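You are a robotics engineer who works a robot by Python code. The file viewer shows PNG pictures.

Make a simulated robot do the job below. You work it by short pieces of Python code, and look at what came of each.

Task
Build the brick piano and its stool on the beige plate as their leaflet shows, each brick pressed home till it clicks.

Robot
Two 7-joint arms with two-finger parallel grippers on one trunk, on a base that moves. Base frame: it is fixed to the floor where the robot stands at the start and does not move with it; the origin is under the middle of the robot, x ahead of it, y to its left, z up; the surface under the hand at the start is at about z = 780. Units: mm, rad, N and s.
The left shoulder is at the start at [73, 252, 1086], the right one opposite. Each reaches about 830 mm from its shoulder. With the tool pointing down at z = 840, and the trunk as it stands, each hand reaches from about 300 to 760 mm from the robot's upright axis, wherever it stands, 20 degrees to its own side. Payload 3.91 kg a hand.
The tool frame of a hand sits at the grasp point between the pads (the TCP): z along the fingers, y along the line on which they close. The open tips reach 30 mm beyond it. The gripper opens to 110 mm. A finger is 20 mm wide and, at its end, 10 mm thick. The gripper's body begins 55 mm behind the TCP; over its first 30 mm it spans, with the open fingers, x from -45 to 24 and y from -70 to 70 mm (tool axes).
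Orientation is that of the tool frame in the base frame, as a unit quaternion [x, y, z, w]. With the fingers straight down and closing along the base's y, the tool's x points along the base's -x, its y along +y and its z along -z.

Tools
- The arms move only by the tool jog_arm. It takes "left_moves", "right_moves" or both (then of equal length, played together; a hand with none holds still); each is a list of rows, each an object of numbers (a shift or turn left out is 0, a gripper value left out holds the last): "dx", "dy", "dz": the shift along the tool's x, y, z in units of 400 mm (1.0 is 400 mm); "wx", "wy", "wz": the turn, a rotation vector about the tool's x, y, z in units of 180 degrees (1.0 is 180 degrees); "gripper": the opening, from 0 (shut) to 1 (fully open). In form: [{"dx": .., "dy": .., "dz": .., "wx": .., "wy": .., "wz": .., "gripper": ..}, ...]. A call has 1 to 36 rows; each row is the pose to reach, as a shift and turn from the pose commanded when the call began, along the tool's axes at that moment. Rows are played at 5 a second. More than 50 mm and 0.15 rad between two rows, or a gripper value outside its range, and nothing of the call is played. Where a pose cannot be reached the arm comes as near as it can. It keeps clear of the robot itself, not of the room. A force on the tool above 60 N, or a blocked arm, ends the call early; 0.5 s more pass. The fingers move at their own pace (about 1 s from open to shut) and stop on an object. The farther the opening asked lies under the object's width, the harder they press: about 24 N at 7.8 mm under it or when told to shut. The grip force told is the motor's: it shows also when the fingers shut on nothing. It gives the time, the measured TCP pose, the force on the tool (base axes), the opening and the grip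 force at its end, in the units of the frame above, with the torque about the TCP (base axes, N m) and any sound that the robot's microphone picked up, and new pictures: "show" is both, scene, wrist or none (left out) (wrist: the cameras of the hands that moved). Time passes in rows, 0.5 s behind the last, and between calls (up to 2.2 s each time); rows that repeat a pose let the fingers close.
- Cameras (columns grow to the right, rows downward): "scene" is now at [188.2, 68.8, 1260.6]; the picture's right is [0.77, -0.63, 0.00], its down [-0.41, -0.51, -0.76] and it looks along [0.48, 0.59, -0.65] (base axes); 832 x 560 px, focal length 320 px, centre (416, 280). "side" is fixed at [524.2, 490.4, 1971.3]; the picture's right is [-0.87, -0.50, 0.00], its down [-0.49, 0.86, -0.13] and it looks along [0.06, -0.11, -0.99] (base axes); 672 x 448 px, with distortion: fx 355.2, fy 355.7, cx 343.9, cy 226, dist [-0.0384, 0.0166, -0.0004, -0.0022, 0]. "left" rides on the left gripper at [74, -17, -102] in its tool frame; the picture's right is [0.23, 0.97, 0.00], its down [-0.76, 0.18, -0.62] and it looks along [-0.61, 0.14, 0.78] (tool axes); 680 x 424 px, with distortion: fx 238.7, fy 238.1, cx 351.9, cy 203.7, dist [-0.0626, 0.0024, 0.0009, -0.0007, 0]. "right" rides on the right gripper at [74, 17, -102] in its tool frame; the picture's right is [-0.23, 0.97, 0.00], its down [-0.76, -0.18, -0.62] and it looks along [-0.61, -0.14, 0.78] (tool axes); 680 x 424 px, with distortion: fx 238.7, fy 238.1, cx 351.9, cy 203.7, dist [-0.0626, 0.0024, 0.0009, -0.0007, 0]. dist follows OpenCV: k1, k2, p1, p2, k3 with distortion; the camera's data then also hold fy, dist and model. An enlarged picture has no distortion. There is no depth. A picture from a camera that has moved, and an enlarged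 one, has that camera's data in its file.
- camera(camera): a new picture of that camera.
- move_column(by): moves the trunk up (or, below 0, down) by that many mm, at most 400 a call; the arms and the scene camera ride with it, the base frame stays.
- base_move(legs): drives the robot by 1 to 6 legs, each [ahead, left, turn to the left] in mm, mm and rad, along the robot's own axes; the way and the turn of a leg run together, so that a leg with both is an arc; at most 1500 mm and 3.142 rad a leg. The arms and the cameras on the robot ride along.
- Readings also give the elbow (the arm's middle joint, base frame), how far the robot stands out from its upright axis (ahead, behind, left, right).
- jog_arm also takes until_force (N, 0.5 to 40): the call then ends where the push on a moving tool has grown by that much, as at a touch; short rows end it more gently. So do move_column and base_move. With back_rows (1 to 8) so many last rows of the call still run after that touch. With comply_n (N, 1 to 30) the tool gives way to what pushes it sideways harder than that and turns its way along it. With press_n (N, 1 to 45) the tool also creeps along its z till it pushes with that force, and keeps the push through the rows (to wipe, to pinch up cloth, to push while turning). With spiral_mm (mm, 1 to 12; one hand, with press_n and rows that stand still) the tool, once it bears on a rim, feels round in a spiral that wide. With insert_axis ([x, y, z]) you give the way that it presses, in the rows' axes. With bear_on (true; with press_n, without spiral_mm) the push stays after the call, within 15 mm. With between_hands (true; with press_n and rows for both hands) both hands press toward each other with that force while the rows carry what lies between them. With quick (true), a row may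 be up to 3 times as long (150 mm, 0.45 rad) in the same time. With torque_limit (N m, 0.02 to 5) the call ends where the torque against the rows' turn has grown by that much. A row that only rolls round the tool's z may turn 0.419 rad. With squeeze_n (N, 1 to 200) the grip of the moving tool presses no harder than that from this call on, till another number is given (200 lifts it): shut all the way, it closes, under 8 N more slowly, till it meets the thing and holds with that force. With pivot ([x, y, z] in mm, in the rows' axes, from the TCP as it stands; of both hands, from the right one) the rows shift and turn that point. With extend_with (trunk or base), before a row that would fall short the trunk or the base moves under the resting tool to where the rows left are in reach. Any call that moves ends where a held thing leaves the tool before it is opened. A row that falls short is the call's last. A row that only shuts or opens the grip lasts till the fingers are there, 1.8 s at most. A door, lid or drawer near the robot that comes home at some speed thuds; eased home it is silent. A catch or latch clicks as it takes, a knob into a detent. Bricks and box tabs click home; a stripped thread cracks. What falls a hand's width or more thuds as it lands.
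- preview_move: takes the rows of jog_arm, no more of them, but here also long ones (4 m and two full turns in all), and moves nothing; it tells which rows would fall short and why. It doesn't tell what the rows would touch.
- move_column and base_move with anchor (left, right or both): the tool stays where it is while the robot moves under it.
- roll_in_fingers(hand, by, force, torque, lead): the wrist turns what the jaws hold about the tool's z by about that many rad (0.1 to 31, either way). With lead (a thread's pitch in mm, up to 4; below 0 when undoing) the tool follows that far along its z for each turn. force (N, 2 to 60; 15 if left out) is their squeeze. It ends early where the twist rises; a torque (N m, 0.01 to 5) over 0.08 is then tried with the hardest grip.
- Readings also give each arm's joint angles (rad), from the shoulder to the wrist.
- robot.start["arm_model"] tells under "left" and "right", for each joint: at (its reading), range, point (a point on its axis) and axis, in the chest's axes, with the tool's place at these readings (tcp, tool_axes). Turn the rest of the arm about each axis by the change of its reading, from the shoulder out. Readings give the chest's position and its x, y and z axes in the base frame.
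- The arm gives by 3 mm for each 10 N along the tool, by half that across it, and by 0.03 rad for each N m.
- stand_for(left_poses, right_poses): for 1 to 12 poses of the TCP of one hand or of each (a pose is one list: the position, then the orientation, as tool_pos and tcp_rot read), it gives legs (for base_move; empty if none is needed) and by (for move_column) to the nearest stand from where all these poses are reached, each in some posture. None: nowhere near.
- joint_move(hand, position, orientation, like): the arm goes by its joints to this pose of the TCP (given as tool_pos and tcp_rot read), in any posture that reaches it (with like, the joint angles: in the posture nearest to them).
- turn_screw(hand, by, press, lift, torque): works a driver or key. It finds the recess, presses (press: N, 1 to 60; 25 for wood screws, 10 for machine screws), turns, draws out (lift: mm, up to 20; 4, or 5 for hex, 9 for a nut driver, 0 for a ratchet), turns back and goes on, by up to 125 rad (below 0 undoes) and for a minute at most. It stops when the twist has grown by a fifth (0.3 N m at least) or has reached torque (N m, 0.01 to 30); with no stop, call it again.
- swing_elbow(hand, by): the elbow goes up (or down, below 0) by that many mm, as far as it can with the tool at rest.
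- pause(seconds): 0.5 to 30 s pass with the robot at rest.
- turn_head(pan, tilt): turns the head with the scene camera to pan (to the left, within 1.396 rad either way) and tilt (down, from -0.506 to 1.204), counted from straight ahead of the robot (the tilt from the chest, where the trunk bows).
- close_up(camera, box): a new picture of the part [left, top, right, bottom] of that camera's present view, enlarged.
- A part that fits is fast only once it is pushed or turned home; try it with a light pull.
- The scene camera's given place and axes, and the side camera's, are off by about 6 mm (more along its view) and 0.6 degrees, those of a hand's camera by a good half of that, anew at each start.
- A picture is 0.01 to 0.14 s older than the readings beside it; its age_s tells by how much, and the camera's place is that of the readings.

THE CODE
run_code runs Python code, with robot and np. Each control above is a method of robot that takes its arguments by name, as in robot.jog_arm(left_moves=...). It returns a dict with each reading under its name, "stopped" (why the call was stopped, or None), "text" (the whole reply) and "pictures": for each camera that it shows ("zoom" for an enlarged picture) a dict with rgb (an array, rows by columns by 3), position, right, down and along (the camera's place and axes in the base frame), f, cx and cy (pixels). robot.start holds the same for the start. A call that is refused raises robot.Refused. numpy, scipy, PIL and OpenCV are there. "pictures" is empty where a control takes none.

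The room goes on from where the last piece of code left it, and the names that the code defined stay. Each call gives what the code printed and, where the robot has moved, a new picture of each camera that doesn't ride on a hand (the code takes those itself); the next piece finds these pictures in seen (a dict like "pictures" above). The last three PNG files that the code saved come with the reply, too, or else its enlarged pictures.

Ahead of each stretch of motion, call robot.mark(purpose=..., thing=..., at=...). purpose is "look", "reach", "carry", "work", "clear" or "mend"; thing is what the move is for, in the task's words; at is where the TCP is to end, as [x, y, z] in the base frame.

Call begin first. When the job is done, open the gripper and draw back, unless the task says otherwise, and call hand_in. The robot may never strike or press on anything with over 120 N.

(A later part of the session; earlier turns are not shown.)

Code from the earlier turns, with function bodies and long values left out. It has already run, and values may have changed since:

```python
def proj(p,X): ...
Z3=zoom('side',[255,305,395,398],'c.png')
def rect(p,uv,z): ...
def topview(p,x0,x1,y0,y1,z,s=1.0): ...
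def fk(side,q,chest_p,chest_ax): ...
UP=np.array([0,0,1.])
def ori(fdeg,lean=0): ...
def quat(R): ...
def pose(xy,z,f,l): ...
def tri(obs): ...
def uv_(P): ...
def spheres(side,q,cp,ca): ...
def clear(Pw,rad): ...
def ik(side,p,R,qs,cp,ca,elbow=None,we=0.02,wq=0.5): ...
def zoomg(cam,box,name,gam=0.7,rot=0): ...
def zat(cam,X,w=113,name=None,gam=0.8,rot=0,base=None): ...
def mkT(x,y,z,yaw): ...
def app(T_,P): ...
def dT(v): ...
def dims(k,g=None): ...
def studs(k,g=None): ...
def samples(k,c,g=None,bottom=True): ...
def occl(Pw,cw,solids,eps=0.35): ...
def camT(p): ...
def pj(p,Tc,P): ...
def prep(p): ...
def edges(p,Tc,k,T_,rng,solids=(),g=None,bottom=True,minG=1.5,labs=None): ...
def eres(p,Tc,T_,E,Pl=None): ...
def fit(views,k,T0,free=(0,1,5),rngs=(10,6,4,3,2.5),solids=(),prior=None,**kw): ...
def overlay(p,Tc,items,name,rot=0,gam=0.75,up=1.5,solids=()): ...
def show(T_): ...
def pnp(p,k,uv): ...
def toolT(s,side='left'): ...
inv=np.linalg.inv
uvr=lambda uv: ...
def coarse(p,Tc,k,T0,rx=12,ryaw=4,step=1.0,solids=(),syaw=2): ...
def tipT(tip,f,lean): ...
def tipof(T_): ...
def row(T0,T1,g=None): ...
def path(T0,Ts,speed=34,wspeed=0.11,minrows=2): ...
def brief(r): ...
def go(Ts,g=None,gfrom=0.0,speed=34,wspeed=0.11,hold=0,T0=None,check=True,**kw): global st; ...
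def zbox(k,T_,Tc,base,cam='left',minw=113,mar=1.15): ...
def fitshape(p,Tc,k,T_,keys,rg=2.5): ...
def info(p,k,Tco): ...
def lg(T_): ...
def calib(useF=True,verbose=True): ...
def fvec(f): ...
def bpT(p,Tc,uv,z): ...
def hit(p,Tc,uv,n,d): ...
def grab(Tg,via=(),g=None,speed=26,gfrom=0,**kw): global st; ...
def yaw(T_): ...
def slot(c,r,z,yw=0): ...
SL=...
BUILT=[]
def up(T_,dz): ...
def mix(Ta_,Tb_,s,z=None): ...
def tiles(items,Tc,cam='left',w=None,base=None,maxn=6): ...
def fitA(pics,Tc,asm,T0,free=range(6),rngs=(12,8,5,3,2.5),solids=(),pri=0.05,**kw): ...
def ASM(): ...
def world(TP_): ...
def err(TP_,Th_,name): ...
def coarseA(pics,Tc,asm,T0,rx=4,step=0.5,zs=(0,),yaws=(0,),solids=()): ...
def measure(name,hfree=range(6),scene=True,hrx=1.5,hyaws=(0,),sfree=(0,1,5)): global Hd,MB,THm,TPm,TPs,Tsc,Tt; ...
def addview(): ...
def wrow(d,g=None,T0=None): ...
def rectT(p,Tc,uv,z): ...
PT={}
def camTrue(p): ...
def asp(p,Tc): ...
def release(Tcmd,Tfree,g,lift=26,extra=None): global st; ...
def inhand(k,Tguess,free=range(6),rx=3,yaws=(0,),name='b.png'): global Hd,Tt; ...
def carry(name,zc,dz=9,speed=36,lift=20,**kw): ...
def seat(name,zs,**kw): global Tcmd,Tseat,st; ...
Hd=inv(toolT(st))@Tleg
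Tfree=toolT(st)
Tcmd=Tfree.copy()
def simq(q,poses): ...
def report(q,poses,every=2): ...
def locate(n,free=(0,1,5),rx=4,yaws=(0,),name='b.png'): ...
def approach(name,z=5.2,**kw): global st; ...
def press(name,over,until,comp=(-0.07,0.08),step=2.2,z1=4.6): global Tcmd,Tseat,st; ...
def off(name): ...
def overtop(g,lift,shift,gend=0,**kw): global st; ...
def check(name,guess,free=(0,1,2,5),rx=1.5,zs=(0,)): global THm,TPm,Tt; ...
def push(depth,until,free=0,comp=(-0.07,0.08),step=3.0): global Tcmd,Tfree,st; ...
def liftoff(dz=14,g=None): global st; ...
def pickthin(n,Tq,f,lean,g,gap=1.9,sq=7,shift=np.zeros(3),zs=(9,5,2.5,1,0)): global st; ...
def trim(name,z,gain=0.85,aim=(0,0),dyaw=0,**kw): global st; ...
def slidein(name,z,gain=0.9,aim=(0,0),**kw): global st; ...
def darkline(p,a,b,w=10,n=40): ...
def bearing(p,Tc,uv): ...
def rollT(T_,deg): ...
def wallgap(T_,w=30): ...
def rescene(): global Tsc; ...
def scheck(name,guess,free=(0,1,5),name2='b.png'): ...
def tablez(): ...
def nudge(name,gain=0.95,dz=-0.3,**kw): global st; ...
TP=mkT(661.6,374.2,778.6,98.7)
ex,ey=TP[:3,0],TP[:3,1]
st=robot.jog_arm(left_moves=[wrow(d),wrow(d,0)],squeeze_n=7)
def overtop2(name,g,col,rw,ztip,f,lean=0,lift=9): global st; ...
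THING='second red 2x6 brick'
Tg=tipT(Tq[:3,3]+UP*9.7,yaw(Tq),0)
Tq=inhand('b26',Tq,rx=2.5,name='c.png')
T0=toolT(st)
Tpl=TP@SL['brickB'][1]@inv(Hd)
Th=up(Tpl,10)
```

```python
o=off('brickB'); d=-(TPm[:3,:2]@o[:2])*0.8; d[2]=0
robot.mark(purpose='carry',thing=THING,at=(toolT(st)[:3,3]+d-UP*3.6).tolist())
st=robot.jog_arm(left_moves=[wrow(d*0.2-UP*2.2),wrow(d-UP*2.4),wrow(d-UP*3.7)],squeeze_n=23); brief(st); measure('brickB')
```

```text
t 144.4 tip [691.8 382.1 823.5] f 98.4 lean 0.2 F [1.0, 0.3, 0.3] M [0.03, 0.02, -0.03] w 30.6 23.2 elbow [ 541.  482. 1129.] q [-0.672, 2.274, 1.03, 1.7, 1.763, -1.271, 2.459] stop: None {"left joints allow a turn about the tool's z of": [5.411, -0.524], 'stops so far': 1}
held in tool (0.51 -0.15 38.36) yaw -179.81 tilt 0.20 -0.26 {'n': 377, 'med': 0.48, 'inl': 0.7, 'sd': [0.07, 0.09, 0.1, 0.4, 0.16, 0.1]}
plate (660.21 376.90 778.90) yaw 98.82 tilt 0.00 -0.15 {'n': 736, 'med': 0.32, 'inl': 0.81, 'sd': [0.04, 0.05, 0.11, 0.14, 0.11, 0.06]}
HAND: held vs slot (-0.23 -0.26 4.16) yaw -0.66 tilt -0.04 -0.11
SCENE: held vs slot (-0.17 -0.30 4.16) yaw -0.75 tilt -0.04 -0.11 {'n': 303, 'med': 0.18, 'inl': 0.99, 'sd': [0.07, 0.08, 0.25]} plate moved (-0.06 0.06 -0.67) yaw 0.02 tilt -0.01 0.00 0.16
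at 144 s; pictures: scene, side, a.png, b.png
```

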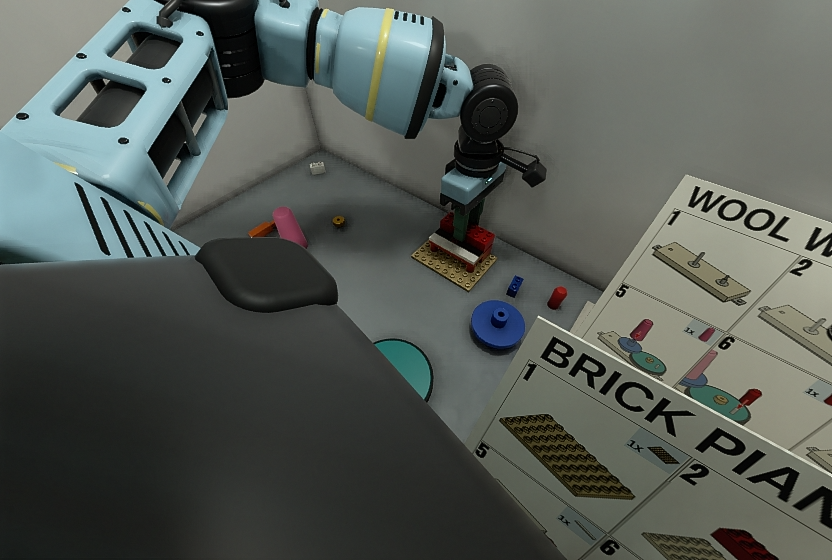

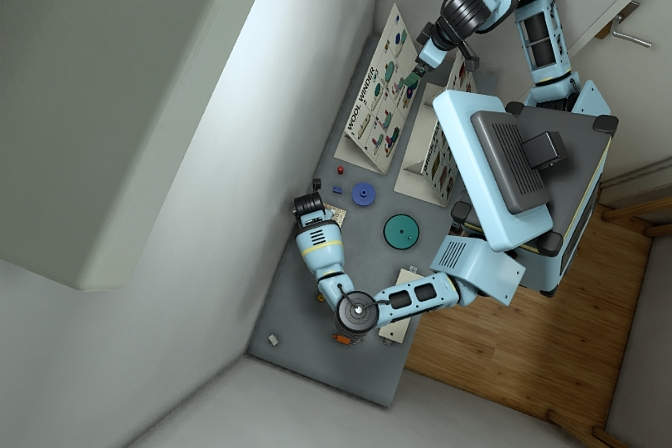

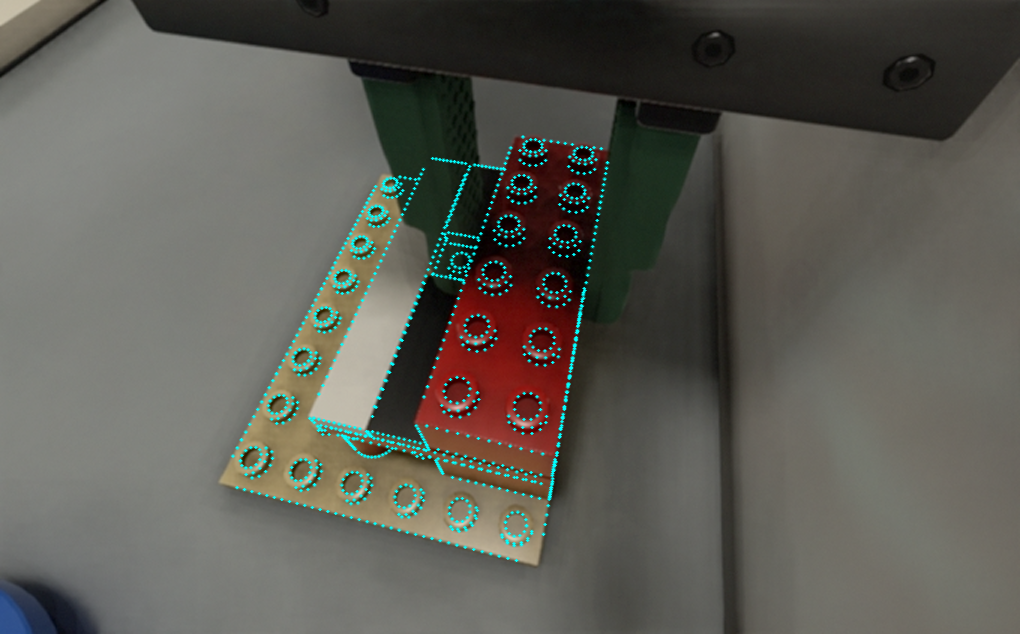

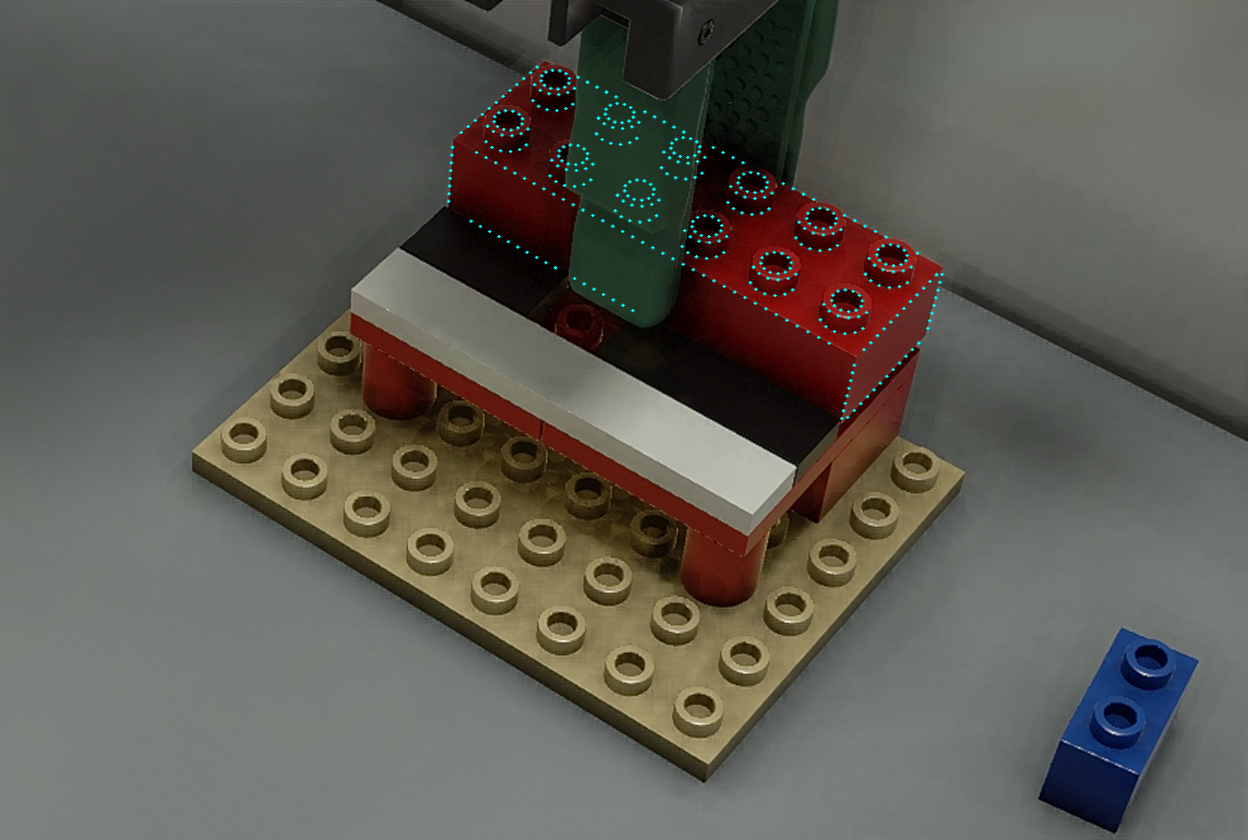

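```python
trim('brickB',3.2,gain=0.7,dyaw=0.45)
o=off('brickB'); yw=yaw(inv(TPm@SL['brickB'][1])@THm)
if np.hypot(*o[:2])+abs(np.radians(yw))*40<0.7:
    push(20,38,comp=(-0.09,0.09)); measure('brickB')
```

```text
t 145.1 tip [691.6 382.1 823. ] f 98.8 lean 0.8 F [1.0, 0.0, 2.1] M [0.0, -0.03, -0.01] w 30.6 22.9 elbow [ 541.  482. 1129.] q [-0.675, 2.274, 1.031, 1.695, 1.772, -1.271, 2.459] stop: None {"left joints allow a turn about the tool's z of": [5.411, -0.524], 'stops so far': 1}
held in tool (0.50 -0.14 38.38) yaw -179.80 tilt 0.22 -0.27 {'n': 374, 'med': 0.49, 'inl': 0.72, 'sd': [0.08, 0.1, 0.1, 0.45, 0.17, 0.1]}
plate (660.24 376.66 779.20) yaw 98.64 tilt 0.22 0.05 {'n': 724, 'med': 0.38, 'inl': 0.82, 'sd': [0.05, 0.06, 0.12, 0.16, 0.13, 0.06]}
HAND: held vs slot (-0.01 0.17 3.45) yaw 0.01 tilt 0.17 0.20
t 146.8 tip [692.3 381.7 818.4] f 98.8 lean 0.8 F [0.3, 0.6, 31.7] M [0.0, 0.11, 0.0] w 30.7 23.7 elbow [ 540.  480. 1126.] q [-0.682, 2.271, 1.023, 1.698, 1.759, -1.248, 2.463] stop: None {"left joints allow a turn about the tool's z of": [5.411, -0.524], 'heard': 'click', 'stops so far': 1}
held in tool (0.28 -0.02 37.60) yaw -179.80 tilt 0.77 0.20 {'n': 371, 'med': 0.49, 'inl': 0.73, 'sd': [0.08, 0.1, 0.1, 0.43, 0.17, 0.1]}
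plate (661.02 376.55 778.94) yaw 98.53 tilt 0.03 -0.06 {'n': 737, 'med': 0.39, 'inl': 0.78, 'sd': [0.04, 0.06, 0.11, 0.14, 0.12, 0.06]}
HAND: held vs slot (0.09 0.15 -0.17) yaw 0.03 tilt -0.04 -0.09
SCENE: held vs slot (0.13 -0.19 -0.16) yaw 0.02 tilt -0.04 -0.09 {'n': 289, 'med': 0.18, 'inl': 0.97, 'sd': [0.07, 0.09, 0.26]} plate moved (0.38 -1.38 -1.97) yaw -0.19 tilt 0.03 0.16 0.15
at 147 s; pictures: scene, side, a.png, b.png
```

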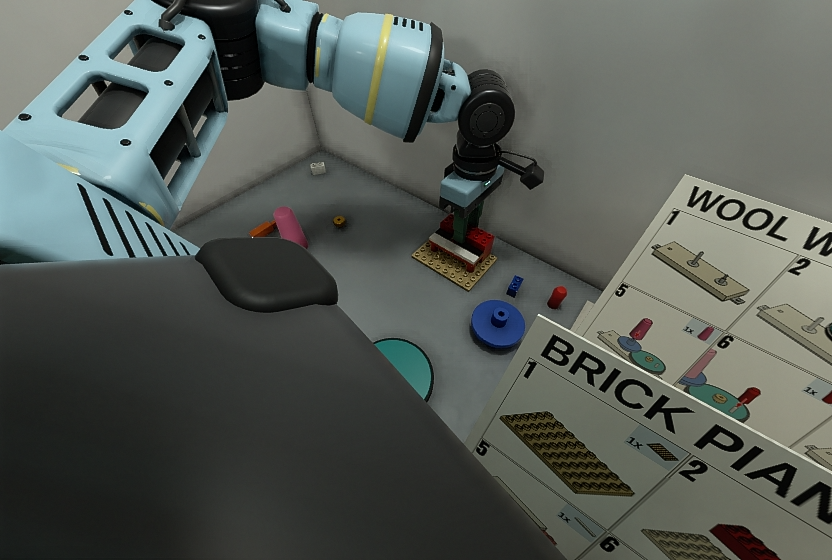

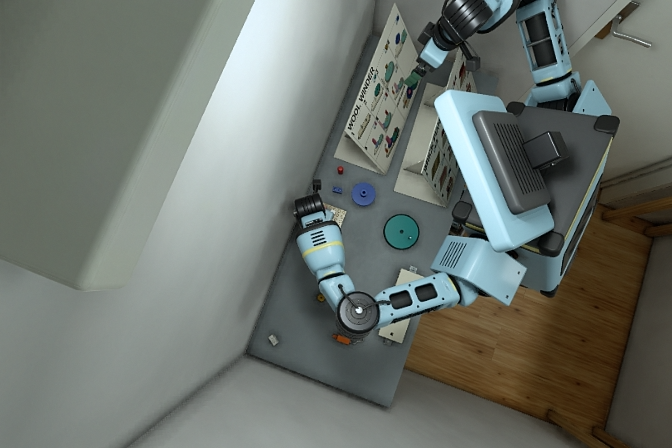

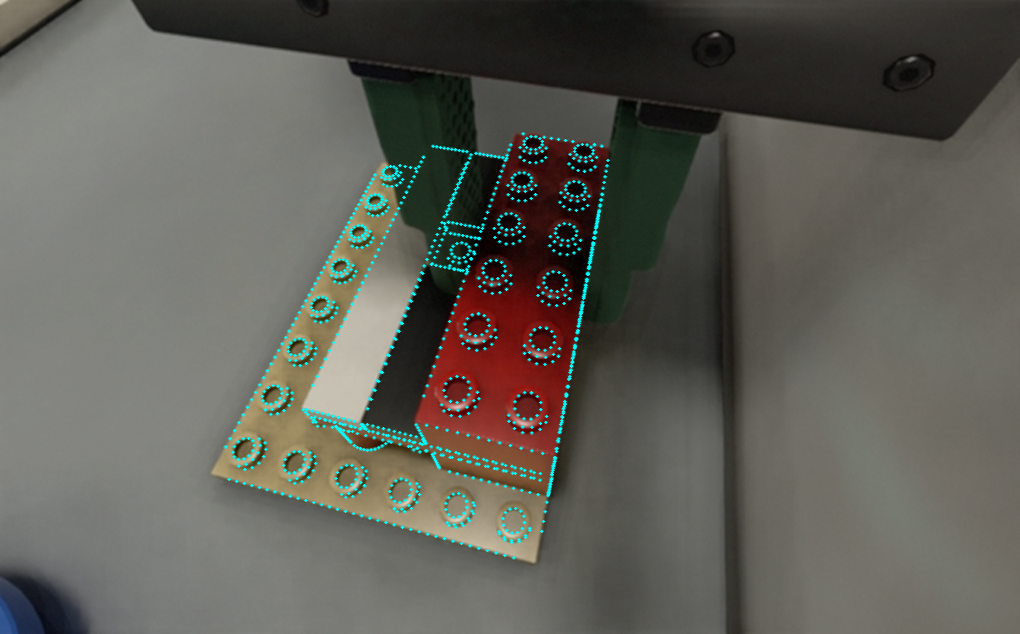

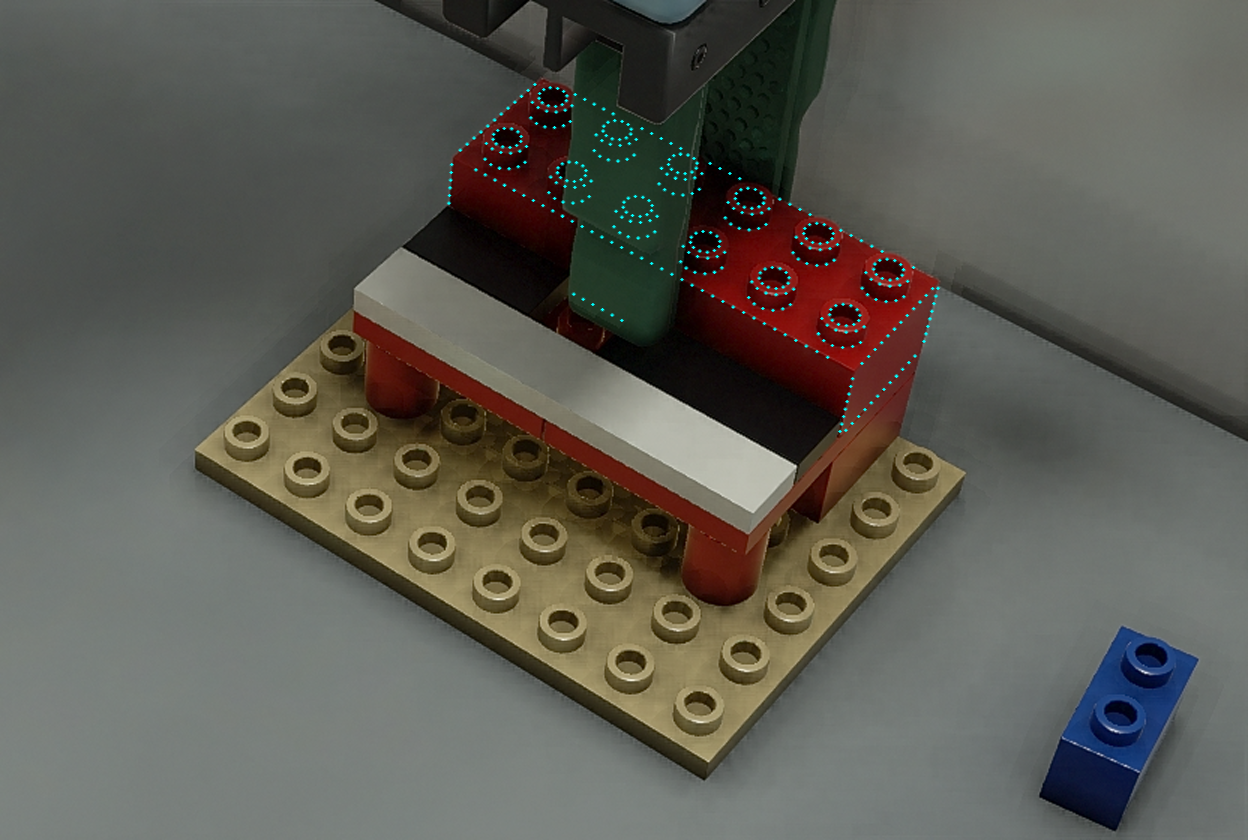

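```python
BUILT.append('brickB'); TP=mkT(661.2,375.3,778.7,98.6); ex,ey=TP[:3,0],TP[:3,1]
T_=mkT(621.3,787.3,778.6,155.0); PT['white']=('b12',T_,Z3)
for l in (0,4,8): print(l,wallgap(tipT(T_[:3,3]+UP*9,-25,l),32),wallgap(tipT(T_[:3,3]+UP*9,65,l),46))
Tg=tipT(T_[:3,3]+UP*9,-25,0); Th=up(Tg,20); T0=up(Tfree,22)
poses=path(T0,[tipT([660,520,850],60,0),tipT([615,720,835],-10,0),Th,Tg],40,.12)[0]; report(st['left_joint angles'],poses,3); print(min(wallgap(p,32) for p in poses),min(wallgap(p,32)[1] for p in poses))
print(robot.preview_move(left_moves=[row(Tcmd,p) for p in [T0]+poses])['text'])
```

```text
0 (np.float64(21.8), np.float64(13.8)) (np.float64(19.4), np.float64(23.7))
4 (np.float64(32.3), np.float64(7.9)) (np.float64(22.8), np.float64(34.1))
8 (np.float64(37.9), np.float64(2.3)) (np.float64(26.2), np.float64(39.8))
0 [-0.63  2.25  1.04  1.7   1.8  -1.32  2.39] 0.0 elbow [ 530.  487. 1136.] wrist [ 746.  277. 1066.] arm-table 219
3 [-0.6   2.09  1.03  1.7   1.76 -1.37  1.94] 0.0 elbow [ 497.  525. 1126.] wrist [ 741.  344. 1069.] arm-table 222
6 [-0.58  1.96  1.02  1.66  1.72 -1.41  1.47] 0.0 elbow [ 466.  552. 1115.] wrist [ 735.  408. 1070.] arm-table 223
9 [-0.57  1.87  1.02  1.61  1.69 -1.45  1.  ] 0.0 elbow [ 441.  570. 1104.] wrist [ 729.  464. 1069.] arm-table 222
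12 [-0.56  1.79  1.02  1.54  1.67 -1.47  0.54] 0.0 elbow [ 421.  581. 1095.] wrist [ 721.  514. 1066.] arm-table 219
15 [-0.57  1.76  1.02  1.41  1.67 -1.47  0.05] 0.0 elbow [ 412.  586. 1089.] wrist [ 719.  567. 1060.] arm-table 213
18 [-0.65  1.82  1.01  1.09  1.74 -1.43 -0.54] 0.0 elbow [ 430.  577. 1088.] wrist [ 730.  640. 1049.] arm-table 202
21 [-0.85  1.92  1.03  0.81  1.89 -1.33 -0.9 ] 0.0 elbow [ 462.  559. 1072.] wrist [ 740.  677. 1008.] arm-table 161
(np.float64(16.0), np.float64(422.4)) 13.8
every row is in reach
at 147 s; pictures: scene, side
```

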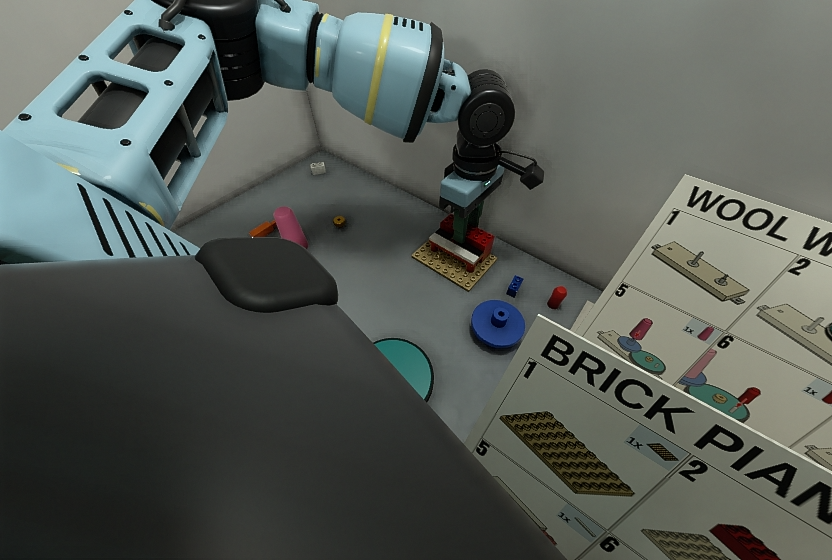

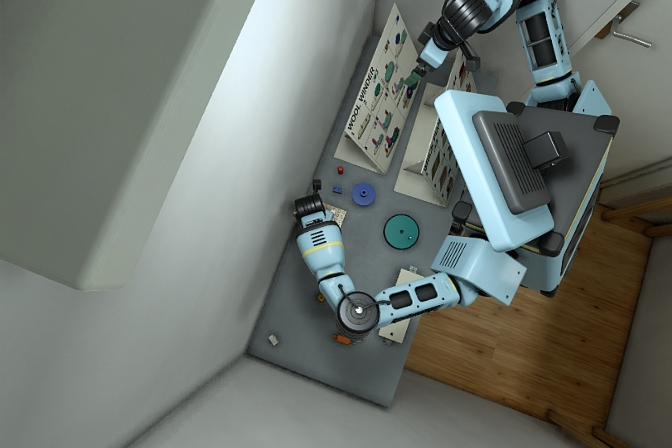

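```python
import inspect
for n in ['white','blue']:
    print(n, SL[n][0], np.round(SL[n][1],2)); print(PT[n] if not isinstance(PT[n],tuple) else (PT[n][0],np.round(PT[n][1],2)))
print(BUILT, st['left_contact_force'], np.round(toolT(st),2))
```

```text
white b12 [[  1.    0.    0.    0. ]
 [  0.    1.    0.  -24. ]
 [  0.    0.    1.   51.2]
 [  0.    0.    0.    1. ]]
('b12', array([[ -0.91,  -0.42,   0.  , 621.3 ],
       [  0.42,  -0.91,   0.  , 787.3 ],
       [  0.  ,   0.  ,   1.  , 778.6 ],
       [  0.  ,   0.  ,   0.  ,   1.  ]]))
blue b12 [[ 1.   0.   0.   0. ]
 [ 0.   1.   0.  40. ]
 [ 0.   0.   1.   6.4]
 [ 0.   0.   0.   1. ]]
('b12', array([[  0.96,  -0.29,   0.  , 685.57],
       [  0.29,   0.96,   0.  , 255.88],
       [  0.  ,   0.  ,   1.  , 778.86],
       [  0.  ,   0.  ,   0.  ,   1.  ]]))
['brickA', 'legR', 'legL', 'pR', 'pL', 'wt', 'k3', 'k2', 'brickB'] [0.3, 0.6, 31.7] [[  0.15  -0.99   0.01 692.1 ]
 [ -0.99  -0.15  -0.01 382.1 ]
 [  0.01  -0.01  -1.   848.4 ]
 [  0.     0.     0.     1.  ]]
at 147 s; pictures: none, as the robot has not moved
```

```python
THING='second red 2x6 brick'
release(Tcmd,up(Tfree,-3.0),42,lift=28)
print({n:(SL[n][0],SL[n][1][:3,3].round(1).tolist()) for n in SL})
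Tw=PT['white'][1]
q=np.array(st['left_joint angles'])
for f,l in [(65,2),(65,3),(-25,-1.5)]:
    Tg=tipT([Tw[0,3],Tw[1,3],778.6+9],f,l); Th=up(Tg,22)
    T0=toolT(st)
    via=[mix(T0,Th,0.25,852),mix(T0,Th,0.85,835),Th]
    poses,fr=path(T0,via,36,0.11)
    print(f,l,'gap',wallgap(Tg,46),wallgap(Th,46),len(poses),min(min(wallgap(p,46)) for p in poses))
    report(q,poses,every=4)
    print(robot.preview_move(left_moves=[row(T0,p) for p in poses])['text'][:300])
```

```text
t 148.6 tip [690.6 382.2 847.6] f 98.9 lean 0.6 F [0.1, 0.3, 0.5] M [-0.02, -0.03, 0.0] w 41.6 0.1 elbow [ 535.  482. 1142.] q [-0.616, 2.269, 1.028, 1.703, 1.805, -1.309, 2.454] stop: None {"left joints allow a turn about the tool's z of": [5.411, -0.524], 'stops so far': 1}
{'brickA': ('b26', [0.0, -32.0, 6.4]), 'legL': ('leg', [40.0, 8.0, 6.4]), 'legR': ('leg', [-40.0, 8.0, 6.4]), 'pL': ('p34', [24.0, -16.0, 25.6]), 'pR': ('p34', [-24.0, -16.0, 25.6]), 'wt': ('t16', [0.0, 8.0, 32.0]), 'k2': ('t12', [32.0, -8.0, 32.0]), 'k3': ('t13', [-24.0, -8.0, 32.0]), 'brickB': ('b26', [0.0, -32.0, 32.0]), 'white': ('b12', [0.0, -24.0, 51.2]), 'blue': ('b12', [0.0, 40.0, 6.4])}
65 2 gap (np.float64(21.1), np.float64(28.9)) (np.float64(21.1), np.float64(28.9)) 15 17.4
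0 [-0.61  2.24  1.02  1.71  1.8  -1.31  2.41] 0.0 elbow [ 529.  490. 1139.] wrist [ 744.  280. 1069.] arm-table 222
4 [-0.56  2.    0.99  1.65  1.74 -1.39  1.97] 0.0 elbow [ 475.  545. 1121.] wrist [ 742.  398. 1072.] arm-table 225
8 [-0.55  1.85  0.97  1.44  1.7  -1.43  1.46] 0.0 elbow [ 437.  572. 1102.] wrist [ 740.  522. 1065.] arm-table 218
12 [-0.64  1.85  0.96  1.05  1.76 -1.38  0.89] 0.0 elbow [ 439.  572. 1091.] wrist [ 737.  641. 1045.] arm-table 198
14 [-0.73  1.88  0.96  0.9   1.83 -1.34  0.72] 0.0 elbow [ 451.  566. 1084.] wrist [ 736.  670. 1029.] arm-table 182
every row is in reach
65 3 gap (np.float64(22.0), np.float64(31.5)) (np.float64(22.0), np.float64(31.5)) 15 17.7
0 [-0.61  2.24  1.02  1.71  1.8  -1.32  2.41] 0.0 elbow [ 529.  490. 1139.] wrist [ 744.  280. 1069.] arm-table 222
4 [-0.56  2.    0.99  1.65  1.73 -1.39  1.98] 0.0 elbow [ 475.  545. 1122.] wrist [ 742.  397. 1072.] arm-table 225
8 [-0.54  1.85  0.97  1.45  1.68 -1.43  1.47] 0.0 elbow [ 437.  573. 1102.] wrist [ 739.  520. 1065.] arm-table 218
12 [-0.63  1.84  0.95  1.08  1.74 -1.37  0.91] 0.0 elbow [ 436.  574. 1091.] wrist [ 735.  638. 1044.] arm-table 197
14 [-0.71  1.87  0.95  0.94  1.8  -1.32  0.75] 0.0 elbow [ 447.  569. 1085.] wrist [ 734.  667. 1029.] arm-table 182
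every row is in reach
-25 -1.5 gap (np.float64(16.1), np.float64(15.3)) (np.float64(16.1), np.float64(15.3)) 24 14.3
0 [-0.61  2.25  1.03  1.71  1.8  -1.31  2.4 ] 0.0 elbow [ 531.  487. 1139.] wrist [ 744.  275. 1068.] arm-table 221
4 [-0.59  2.1   1.02  1.68  1.77 -1.37  1.87] 0.0 elbow [ 499.  524. 1128.] wrist [ 745.  346. 1072.] arm-table 225
8 [-0.58  1.97  1.02  1.61  1.74 -1.42  1.3 ] 0.0 elbow [ 470.  550. 1115.] wrist [ 746.  419. 1071.] arm-table 224
12 [-0.58  1.89  1.02  1.48  1.72 -1.46  0.71] 0.0 elbow [ 449.  565. 1104.] wrist [ 746.  492. 1068.] arm-table 221
16 [-0.61  1.85  1.01  1.29  1.72 -1.46  0.11] 0.0 elbow [ 440.  572. 1097.] wrist [ 746.  564. 1061.] arm-table 214
20 [-0.69  1.87  1.02  1.02  1.77 -1.43 -0.53] 0.0 elbow [ 448.  568. 1090.] wrist [ 746.  636. 1048.] arm-table 201
23 [-0.79  1.92  1.03  0.82  1.84 -1.39 -0.89] 0.0 elbow [ 463.  559. 1080.] wrist [ 745.  673. 1030.] arm-table 183
every row is in reach
at 149 s; pictures: scene, side
```

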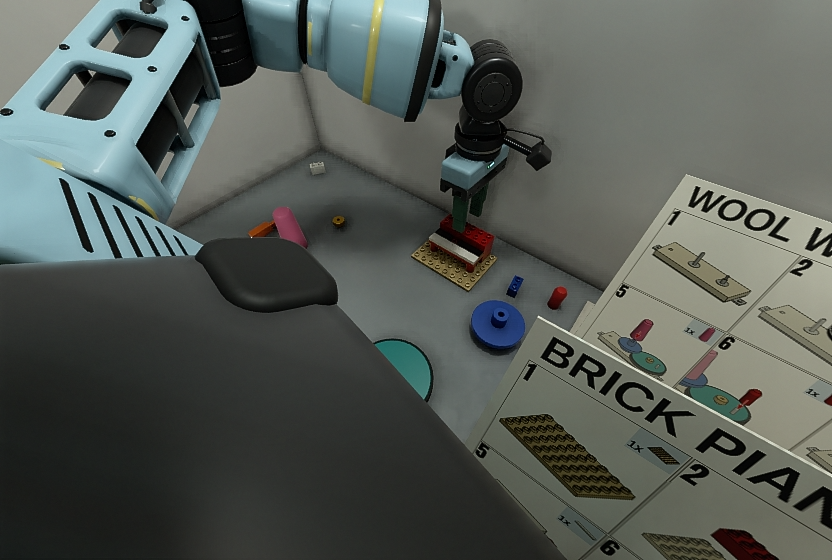

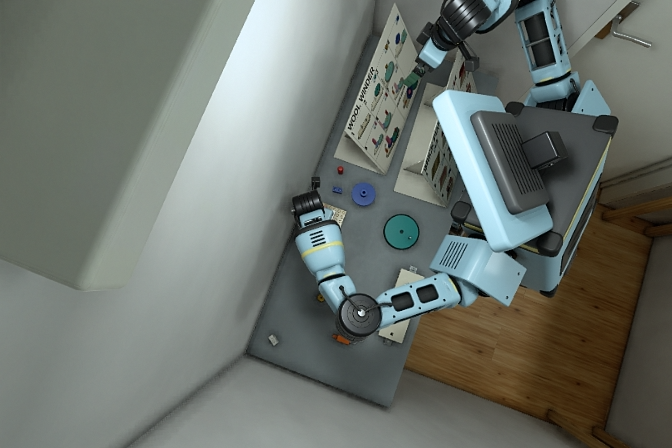

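```python
THING='white 1x2 brick'
Tw=PT['white'][1]
Tg=tipT([Tw[0,3],Tw[1,3],778.6+9],65,3); Th=up(Tg,22); T0=toolT(st)
robot.mark(purpose='reach',thing=THING,at=Tg[:3,3].tolist())
go([mix(T0,Th,0.25,852),mix(T0,Th,0.85,835),Th],g=48,speed=36)
Tw1=locate('white',free=(0,1,2,5),rx=8,yaws=(-6,-3,0,3,6))
```

```text
t 151.9 tip [618.9 786.2 809.6] f 65.2 lean 3.2 F [-0.4, 1.2, -1.0] M [0.0, 0.03, 0.01] w 47.9 0.1 elbow [ 443.  570. 1086.] q [-0.642, 1.861, 0.89, 0.965, 1.808, -1.323, 0.764] stop: None {"left joints allow a turn about the tool's z of": [3.665, -2.269], 'stops so far': 1}
white was (621.30 787.30 778.60) yaw 155.00 tilt 0.00 0.00 
 now (619.55 787.01 778.21) yaw 155.63 tilt 0.00 0.00 {'n': 163, 'med': 0.34, 'inl': 0.88, 'sd': [0.05, 0.23, 0.35, 0.43]}
at 152 s; pictures: scene, side, a.png, b.png
```

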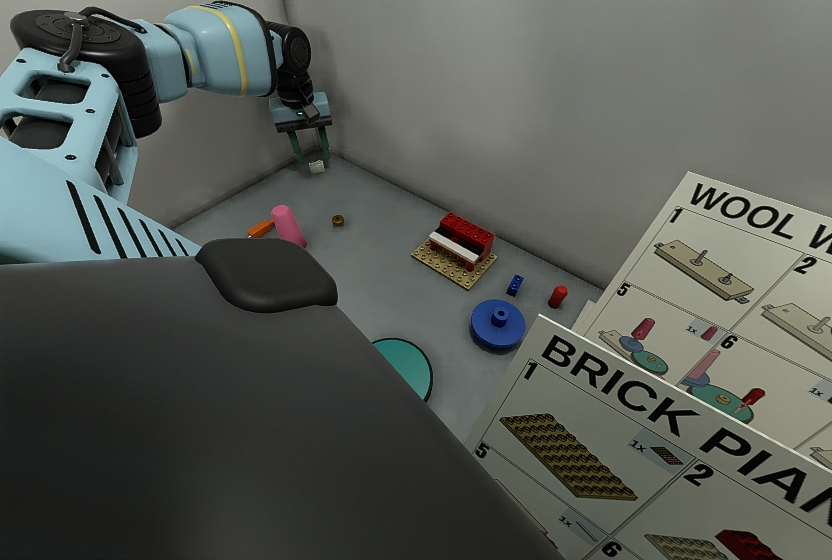

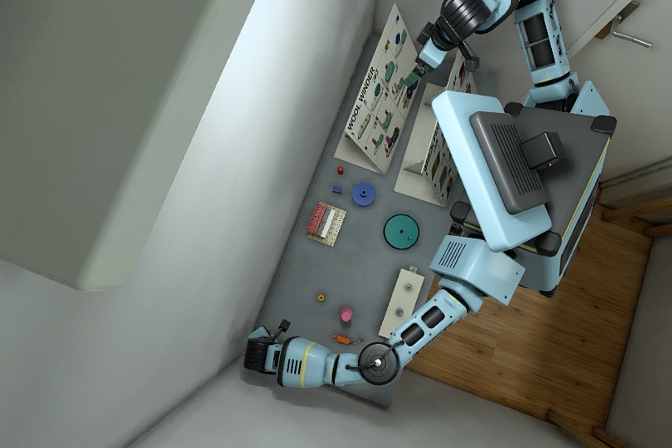

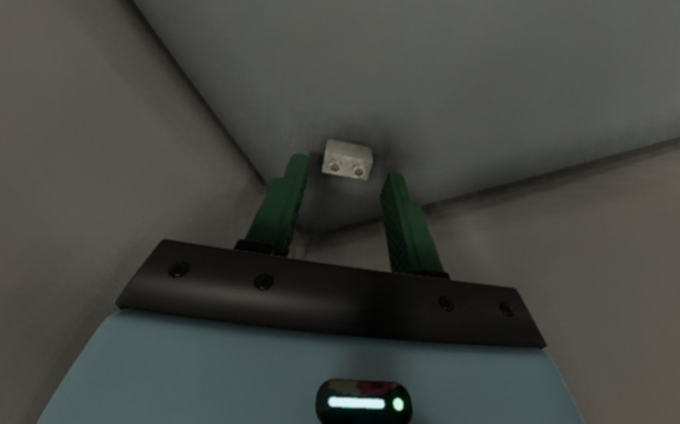

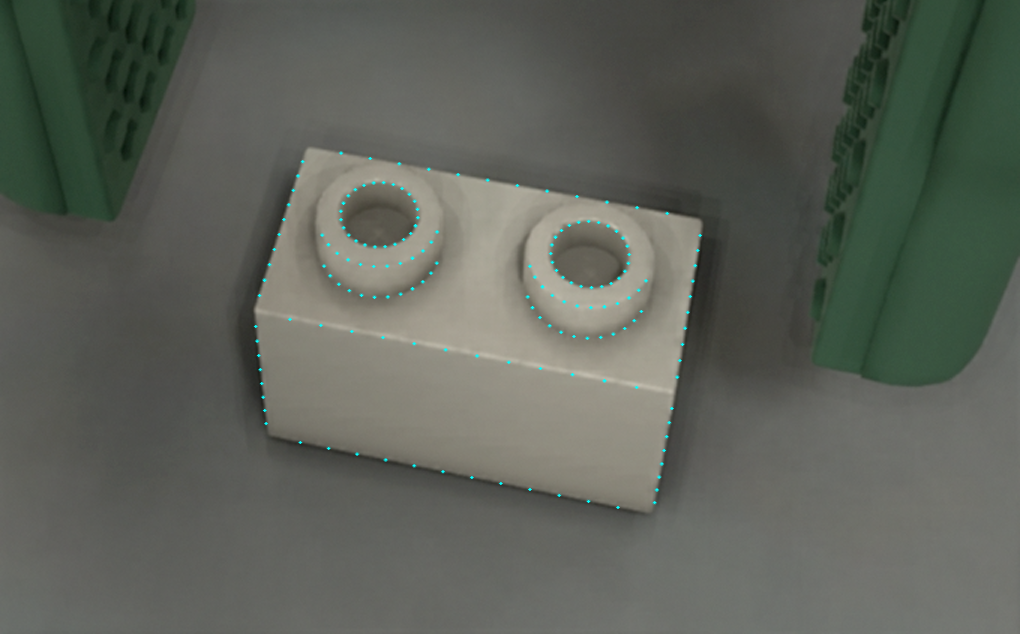

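```python
Tg=tipT([Tw1[0,3],Tw1[1,3],778.3+9.5],65.6,3)
robot.mark(purpose='reach',thing=THING,at=Tg[:3,3].tolist())
grab(Tg,speed=14,squeeze_n=12)
Tw2=inhand('b12',Tw1,rx=2)
Tpl=TP@SL['white'][1]@inv(Hd); print('place',tipof(Tpl).round(1),np.degrees(np.arctan2(-Tpl[0,1],Tpl[1,1])).round(1),wallgap(Tpl,46))
```

```text
t 154.3 tip [622.5 787.  788.4] f 65.8 lean 2.8 F [0.7, 0.3, 0.4] M [0.01, -0.01, -0.01] w 30.8 12.2 elbow [ 454.  569. 1079.] q [-0.712, 1.887, 0.881, 0.927, 1.861, -1.271, 0.752] stop: None {"left joints allow a turn about the tool's z of": [3.665, -2.269], 'stops so far': 1}
part (622.52 786.68 779.04) yaw 155.38 tilt 0.21 -0.16 {'n': 134, 'med': 0.34, 'inl': 0.76, 'sd': [0.18, 0.25, 0.4, 0.47, 0.74, 0.7]} 
 in tool (0.68 -0.19 39.38) yaw 90.43 tilt -0.33 2.64
place [685.2 379.1 839.3] 9.0 (np.float64(33.5), np.float64(437.7))
at 154 s; pictures: scene, side, b.png
```

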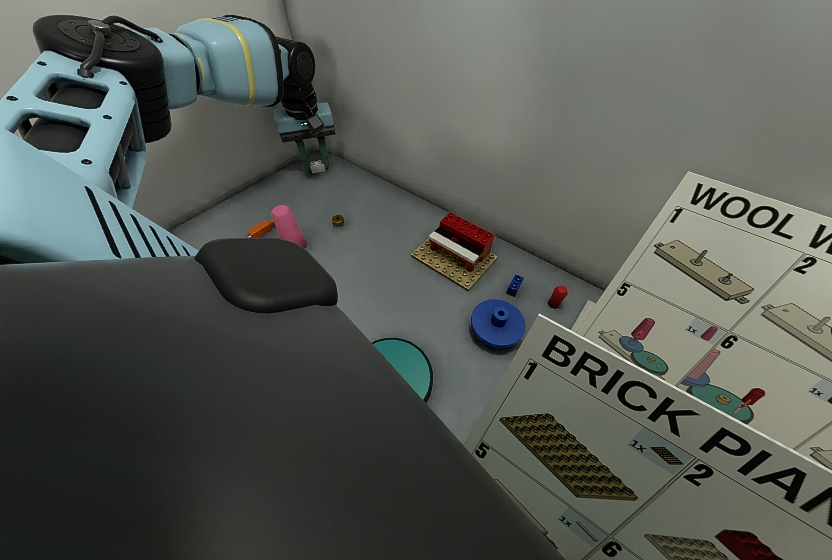

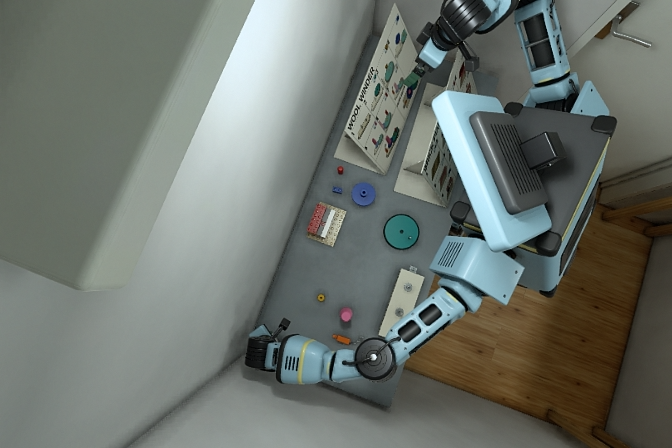

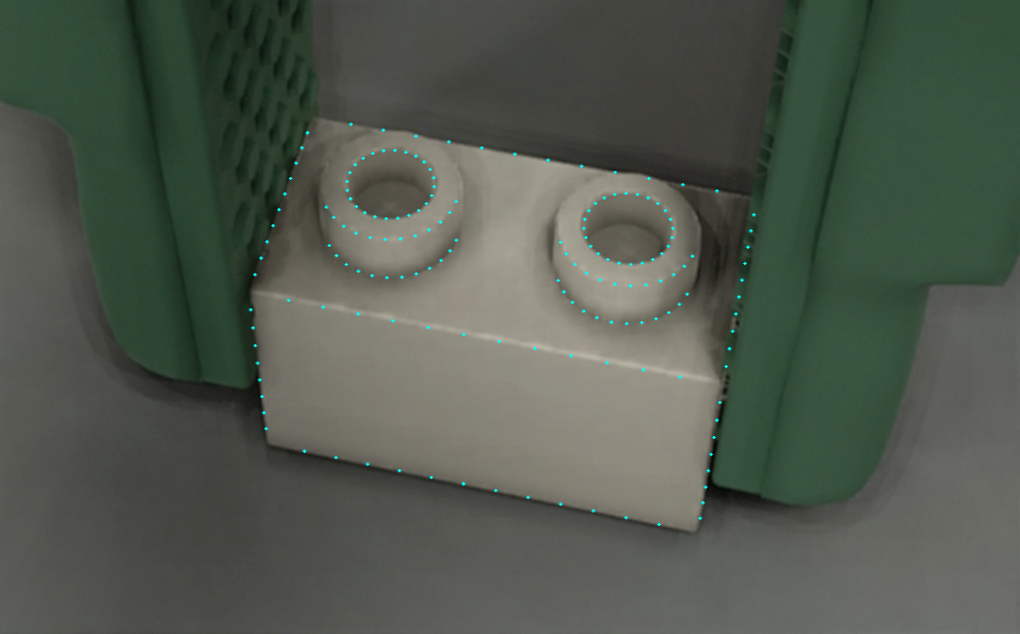

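```python
T0=toolT(st); Tpl=TP@SL['white'][1]@inv(Hd); Th=up(Tpl,9)
poses,fr=path(T0,[up(T0,20),mix(T0,Th,0.15,858),mix(T0,Th,0.92,858),Th],36,0.11)
gaps=[wallgap(p,32) for p in poses]; print(len(poses),min(g[0] for g in gaps),min(g[1] for g in gaps))
report(np.array(st['left_joint angles']),poses,every=5)
assert min(g[0] for g in gaps)>15 and min(g[1] for g in gaps)>15
carry('white',858,dz=9,squeeze_n=23)
rescene()
measure('white')
```

```text
16 20.4 31.8
0 [-0.68  1.89  0.88  0.92  1.85 -1.3   0.75] 0.0 elbow [ 451.  567. 1084.] wrist [ 736.  667. 1022.] arm-table 175
5 [-0.45  1.82  0.92  1.41  1.68 -1.45  0.88] 0.0 elbow [ 426.  578. 1101.] wrist [ 732.  546. 1078.] arm-table 226
10 [-0.49  1.99  0.95  1.72  1.71 -1.38  0.96] 0.0 elbow [ 470.  548. 1124.] wrist [ 729.  387. 1078.] arm-table 230
15 [-0.58  2.25  1.01  1.78  1.75 -1.29  0.95] 0.0 elbow [ 529.  487. 1141.] wrist [ 727.  262. 1068.] arm-table 221
t 158.0 tip [683.5 379.8 846.9] f 8.8 lean 2.3 F [-0.8, -0.2, 0.7] M [0.01, 0.01, 0.0] w 30.5 23.6 elbow [ 529.  492. 1133.] q [-0.618, 2.236, 1.061, 1.784, 1.73, -1.311, 0.953] stop: None {"left joints allow a turn about the tool's z of": [3.84, -2.094], 'stops so far': 1}
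scene {'n': 1653, 'med': 0.18, 'inl': 0.94, 'sd': [0.13, 0.21, 0.25, 0.21, 0.15, 0.13]}
held in tool (0.74 -0.15 39.69) yaw 90.39 tilt -0.32 3.39 {'n': 133, 'med': 0.46, 'inl': 0.68, 'sd': [0.19, 0.3, 0.51, 0.6, 0.77, 0.8]}
plate (660.03 376.37 778.82) yaw 98.72 tilt 0.01 0.27 {'n': 1408, 'med': 0.47, 'inl': 0.78, 'sd': [0.03, 0.04, 0.08, 0.13, 0.12, 0.06]}
HAND: held vs slot (-0.31 0.92 7.30) yaw -0.28 tilt 0.24 0.82
SCENE: held vs slot (-0.24 0.85 7.30) yaw -0.47 tilt 0.24 0.82 {'n': 115, 'med': 0.32, 'inl': 0.93, 'sd': [0.15, 0.14, 1.57]} plate moved (-0.00 0.00 -0.00) yaw -0.00 tilt 0.00 0.01 0.18
at 158 s; pictures: scene, side, a.png, b.png
```

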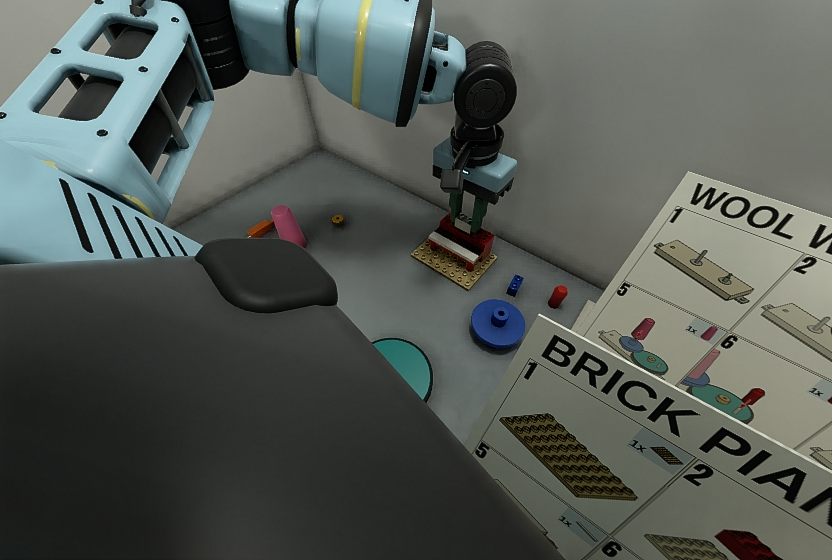

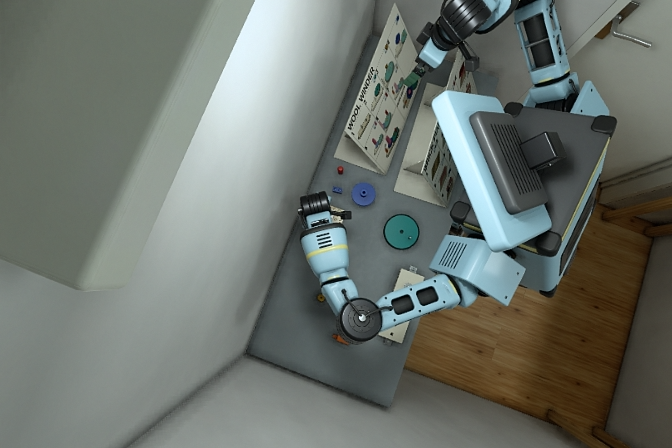

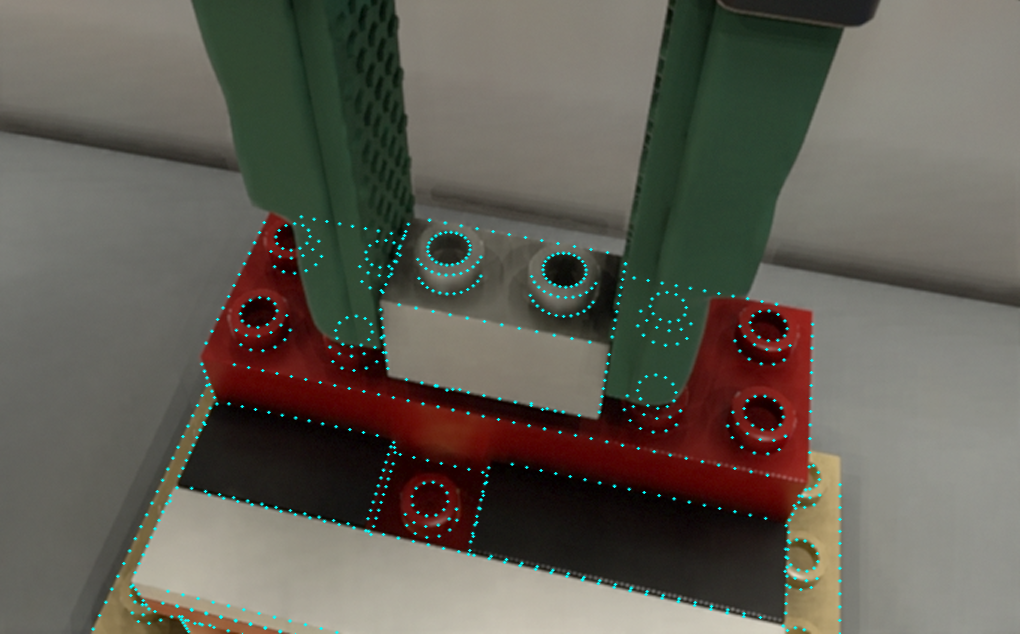

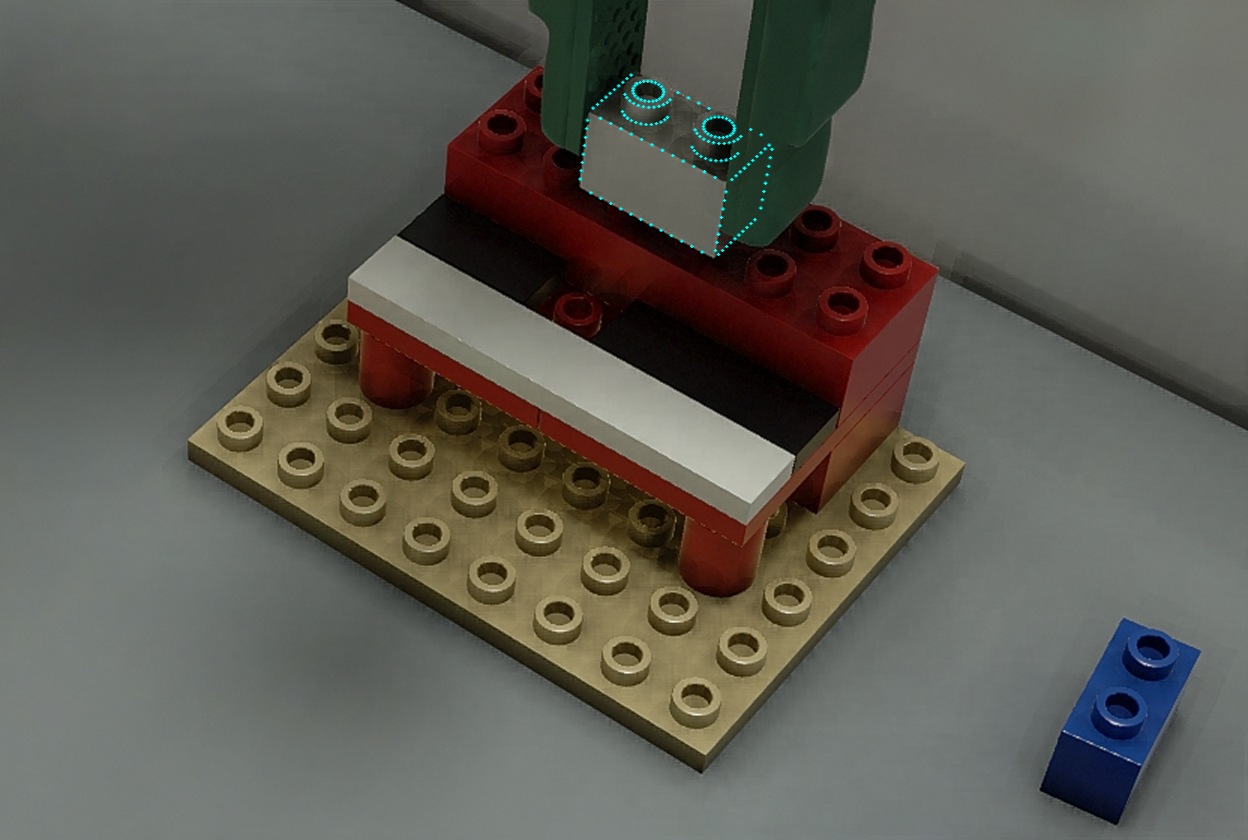

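```python
trim('white',3.4,gain=0.9)
```

```text
t 158.8 tip [683.8 380.7 844.3] f 8.8 lean 2.3 F [-0.2, 0.9, 1.8] M [-0.02, 0.01, -0.01] w 30.5 24.0 elbow [ 531.  493. 1132.] q [-0.621, 2.232, 1.056, 1.785, 1.724, -1.304, 0.953] stop: None {"left joints allow a turn about the tool's z of": [3.84, -2.094], 'stops so far': 1}
held in tool (0.67 -0.14 39.85) yaw 90.37 tilt -0.33 3.50 {'n': 136, 'med': 0.55, 'inl': 0.67, 'sd': [0.23, 0.31, 0.52, 0.62, 0.96, 0.91]}
plate (661.24 375.98 779.36) yaw 98.65 tilt -0.00 0.27 {'n': 1377, 'med': 0.45, 'inl': 0.78, 'sd': [0.03, 0.04, 0.08, 0.14, 0.13, 0.06]}
HAND: held vs slot (1.15 1.54 4.00) yaw -0.21 tilt 0.27 0.93
at 159 s; pictures: scene, side, a.png
```

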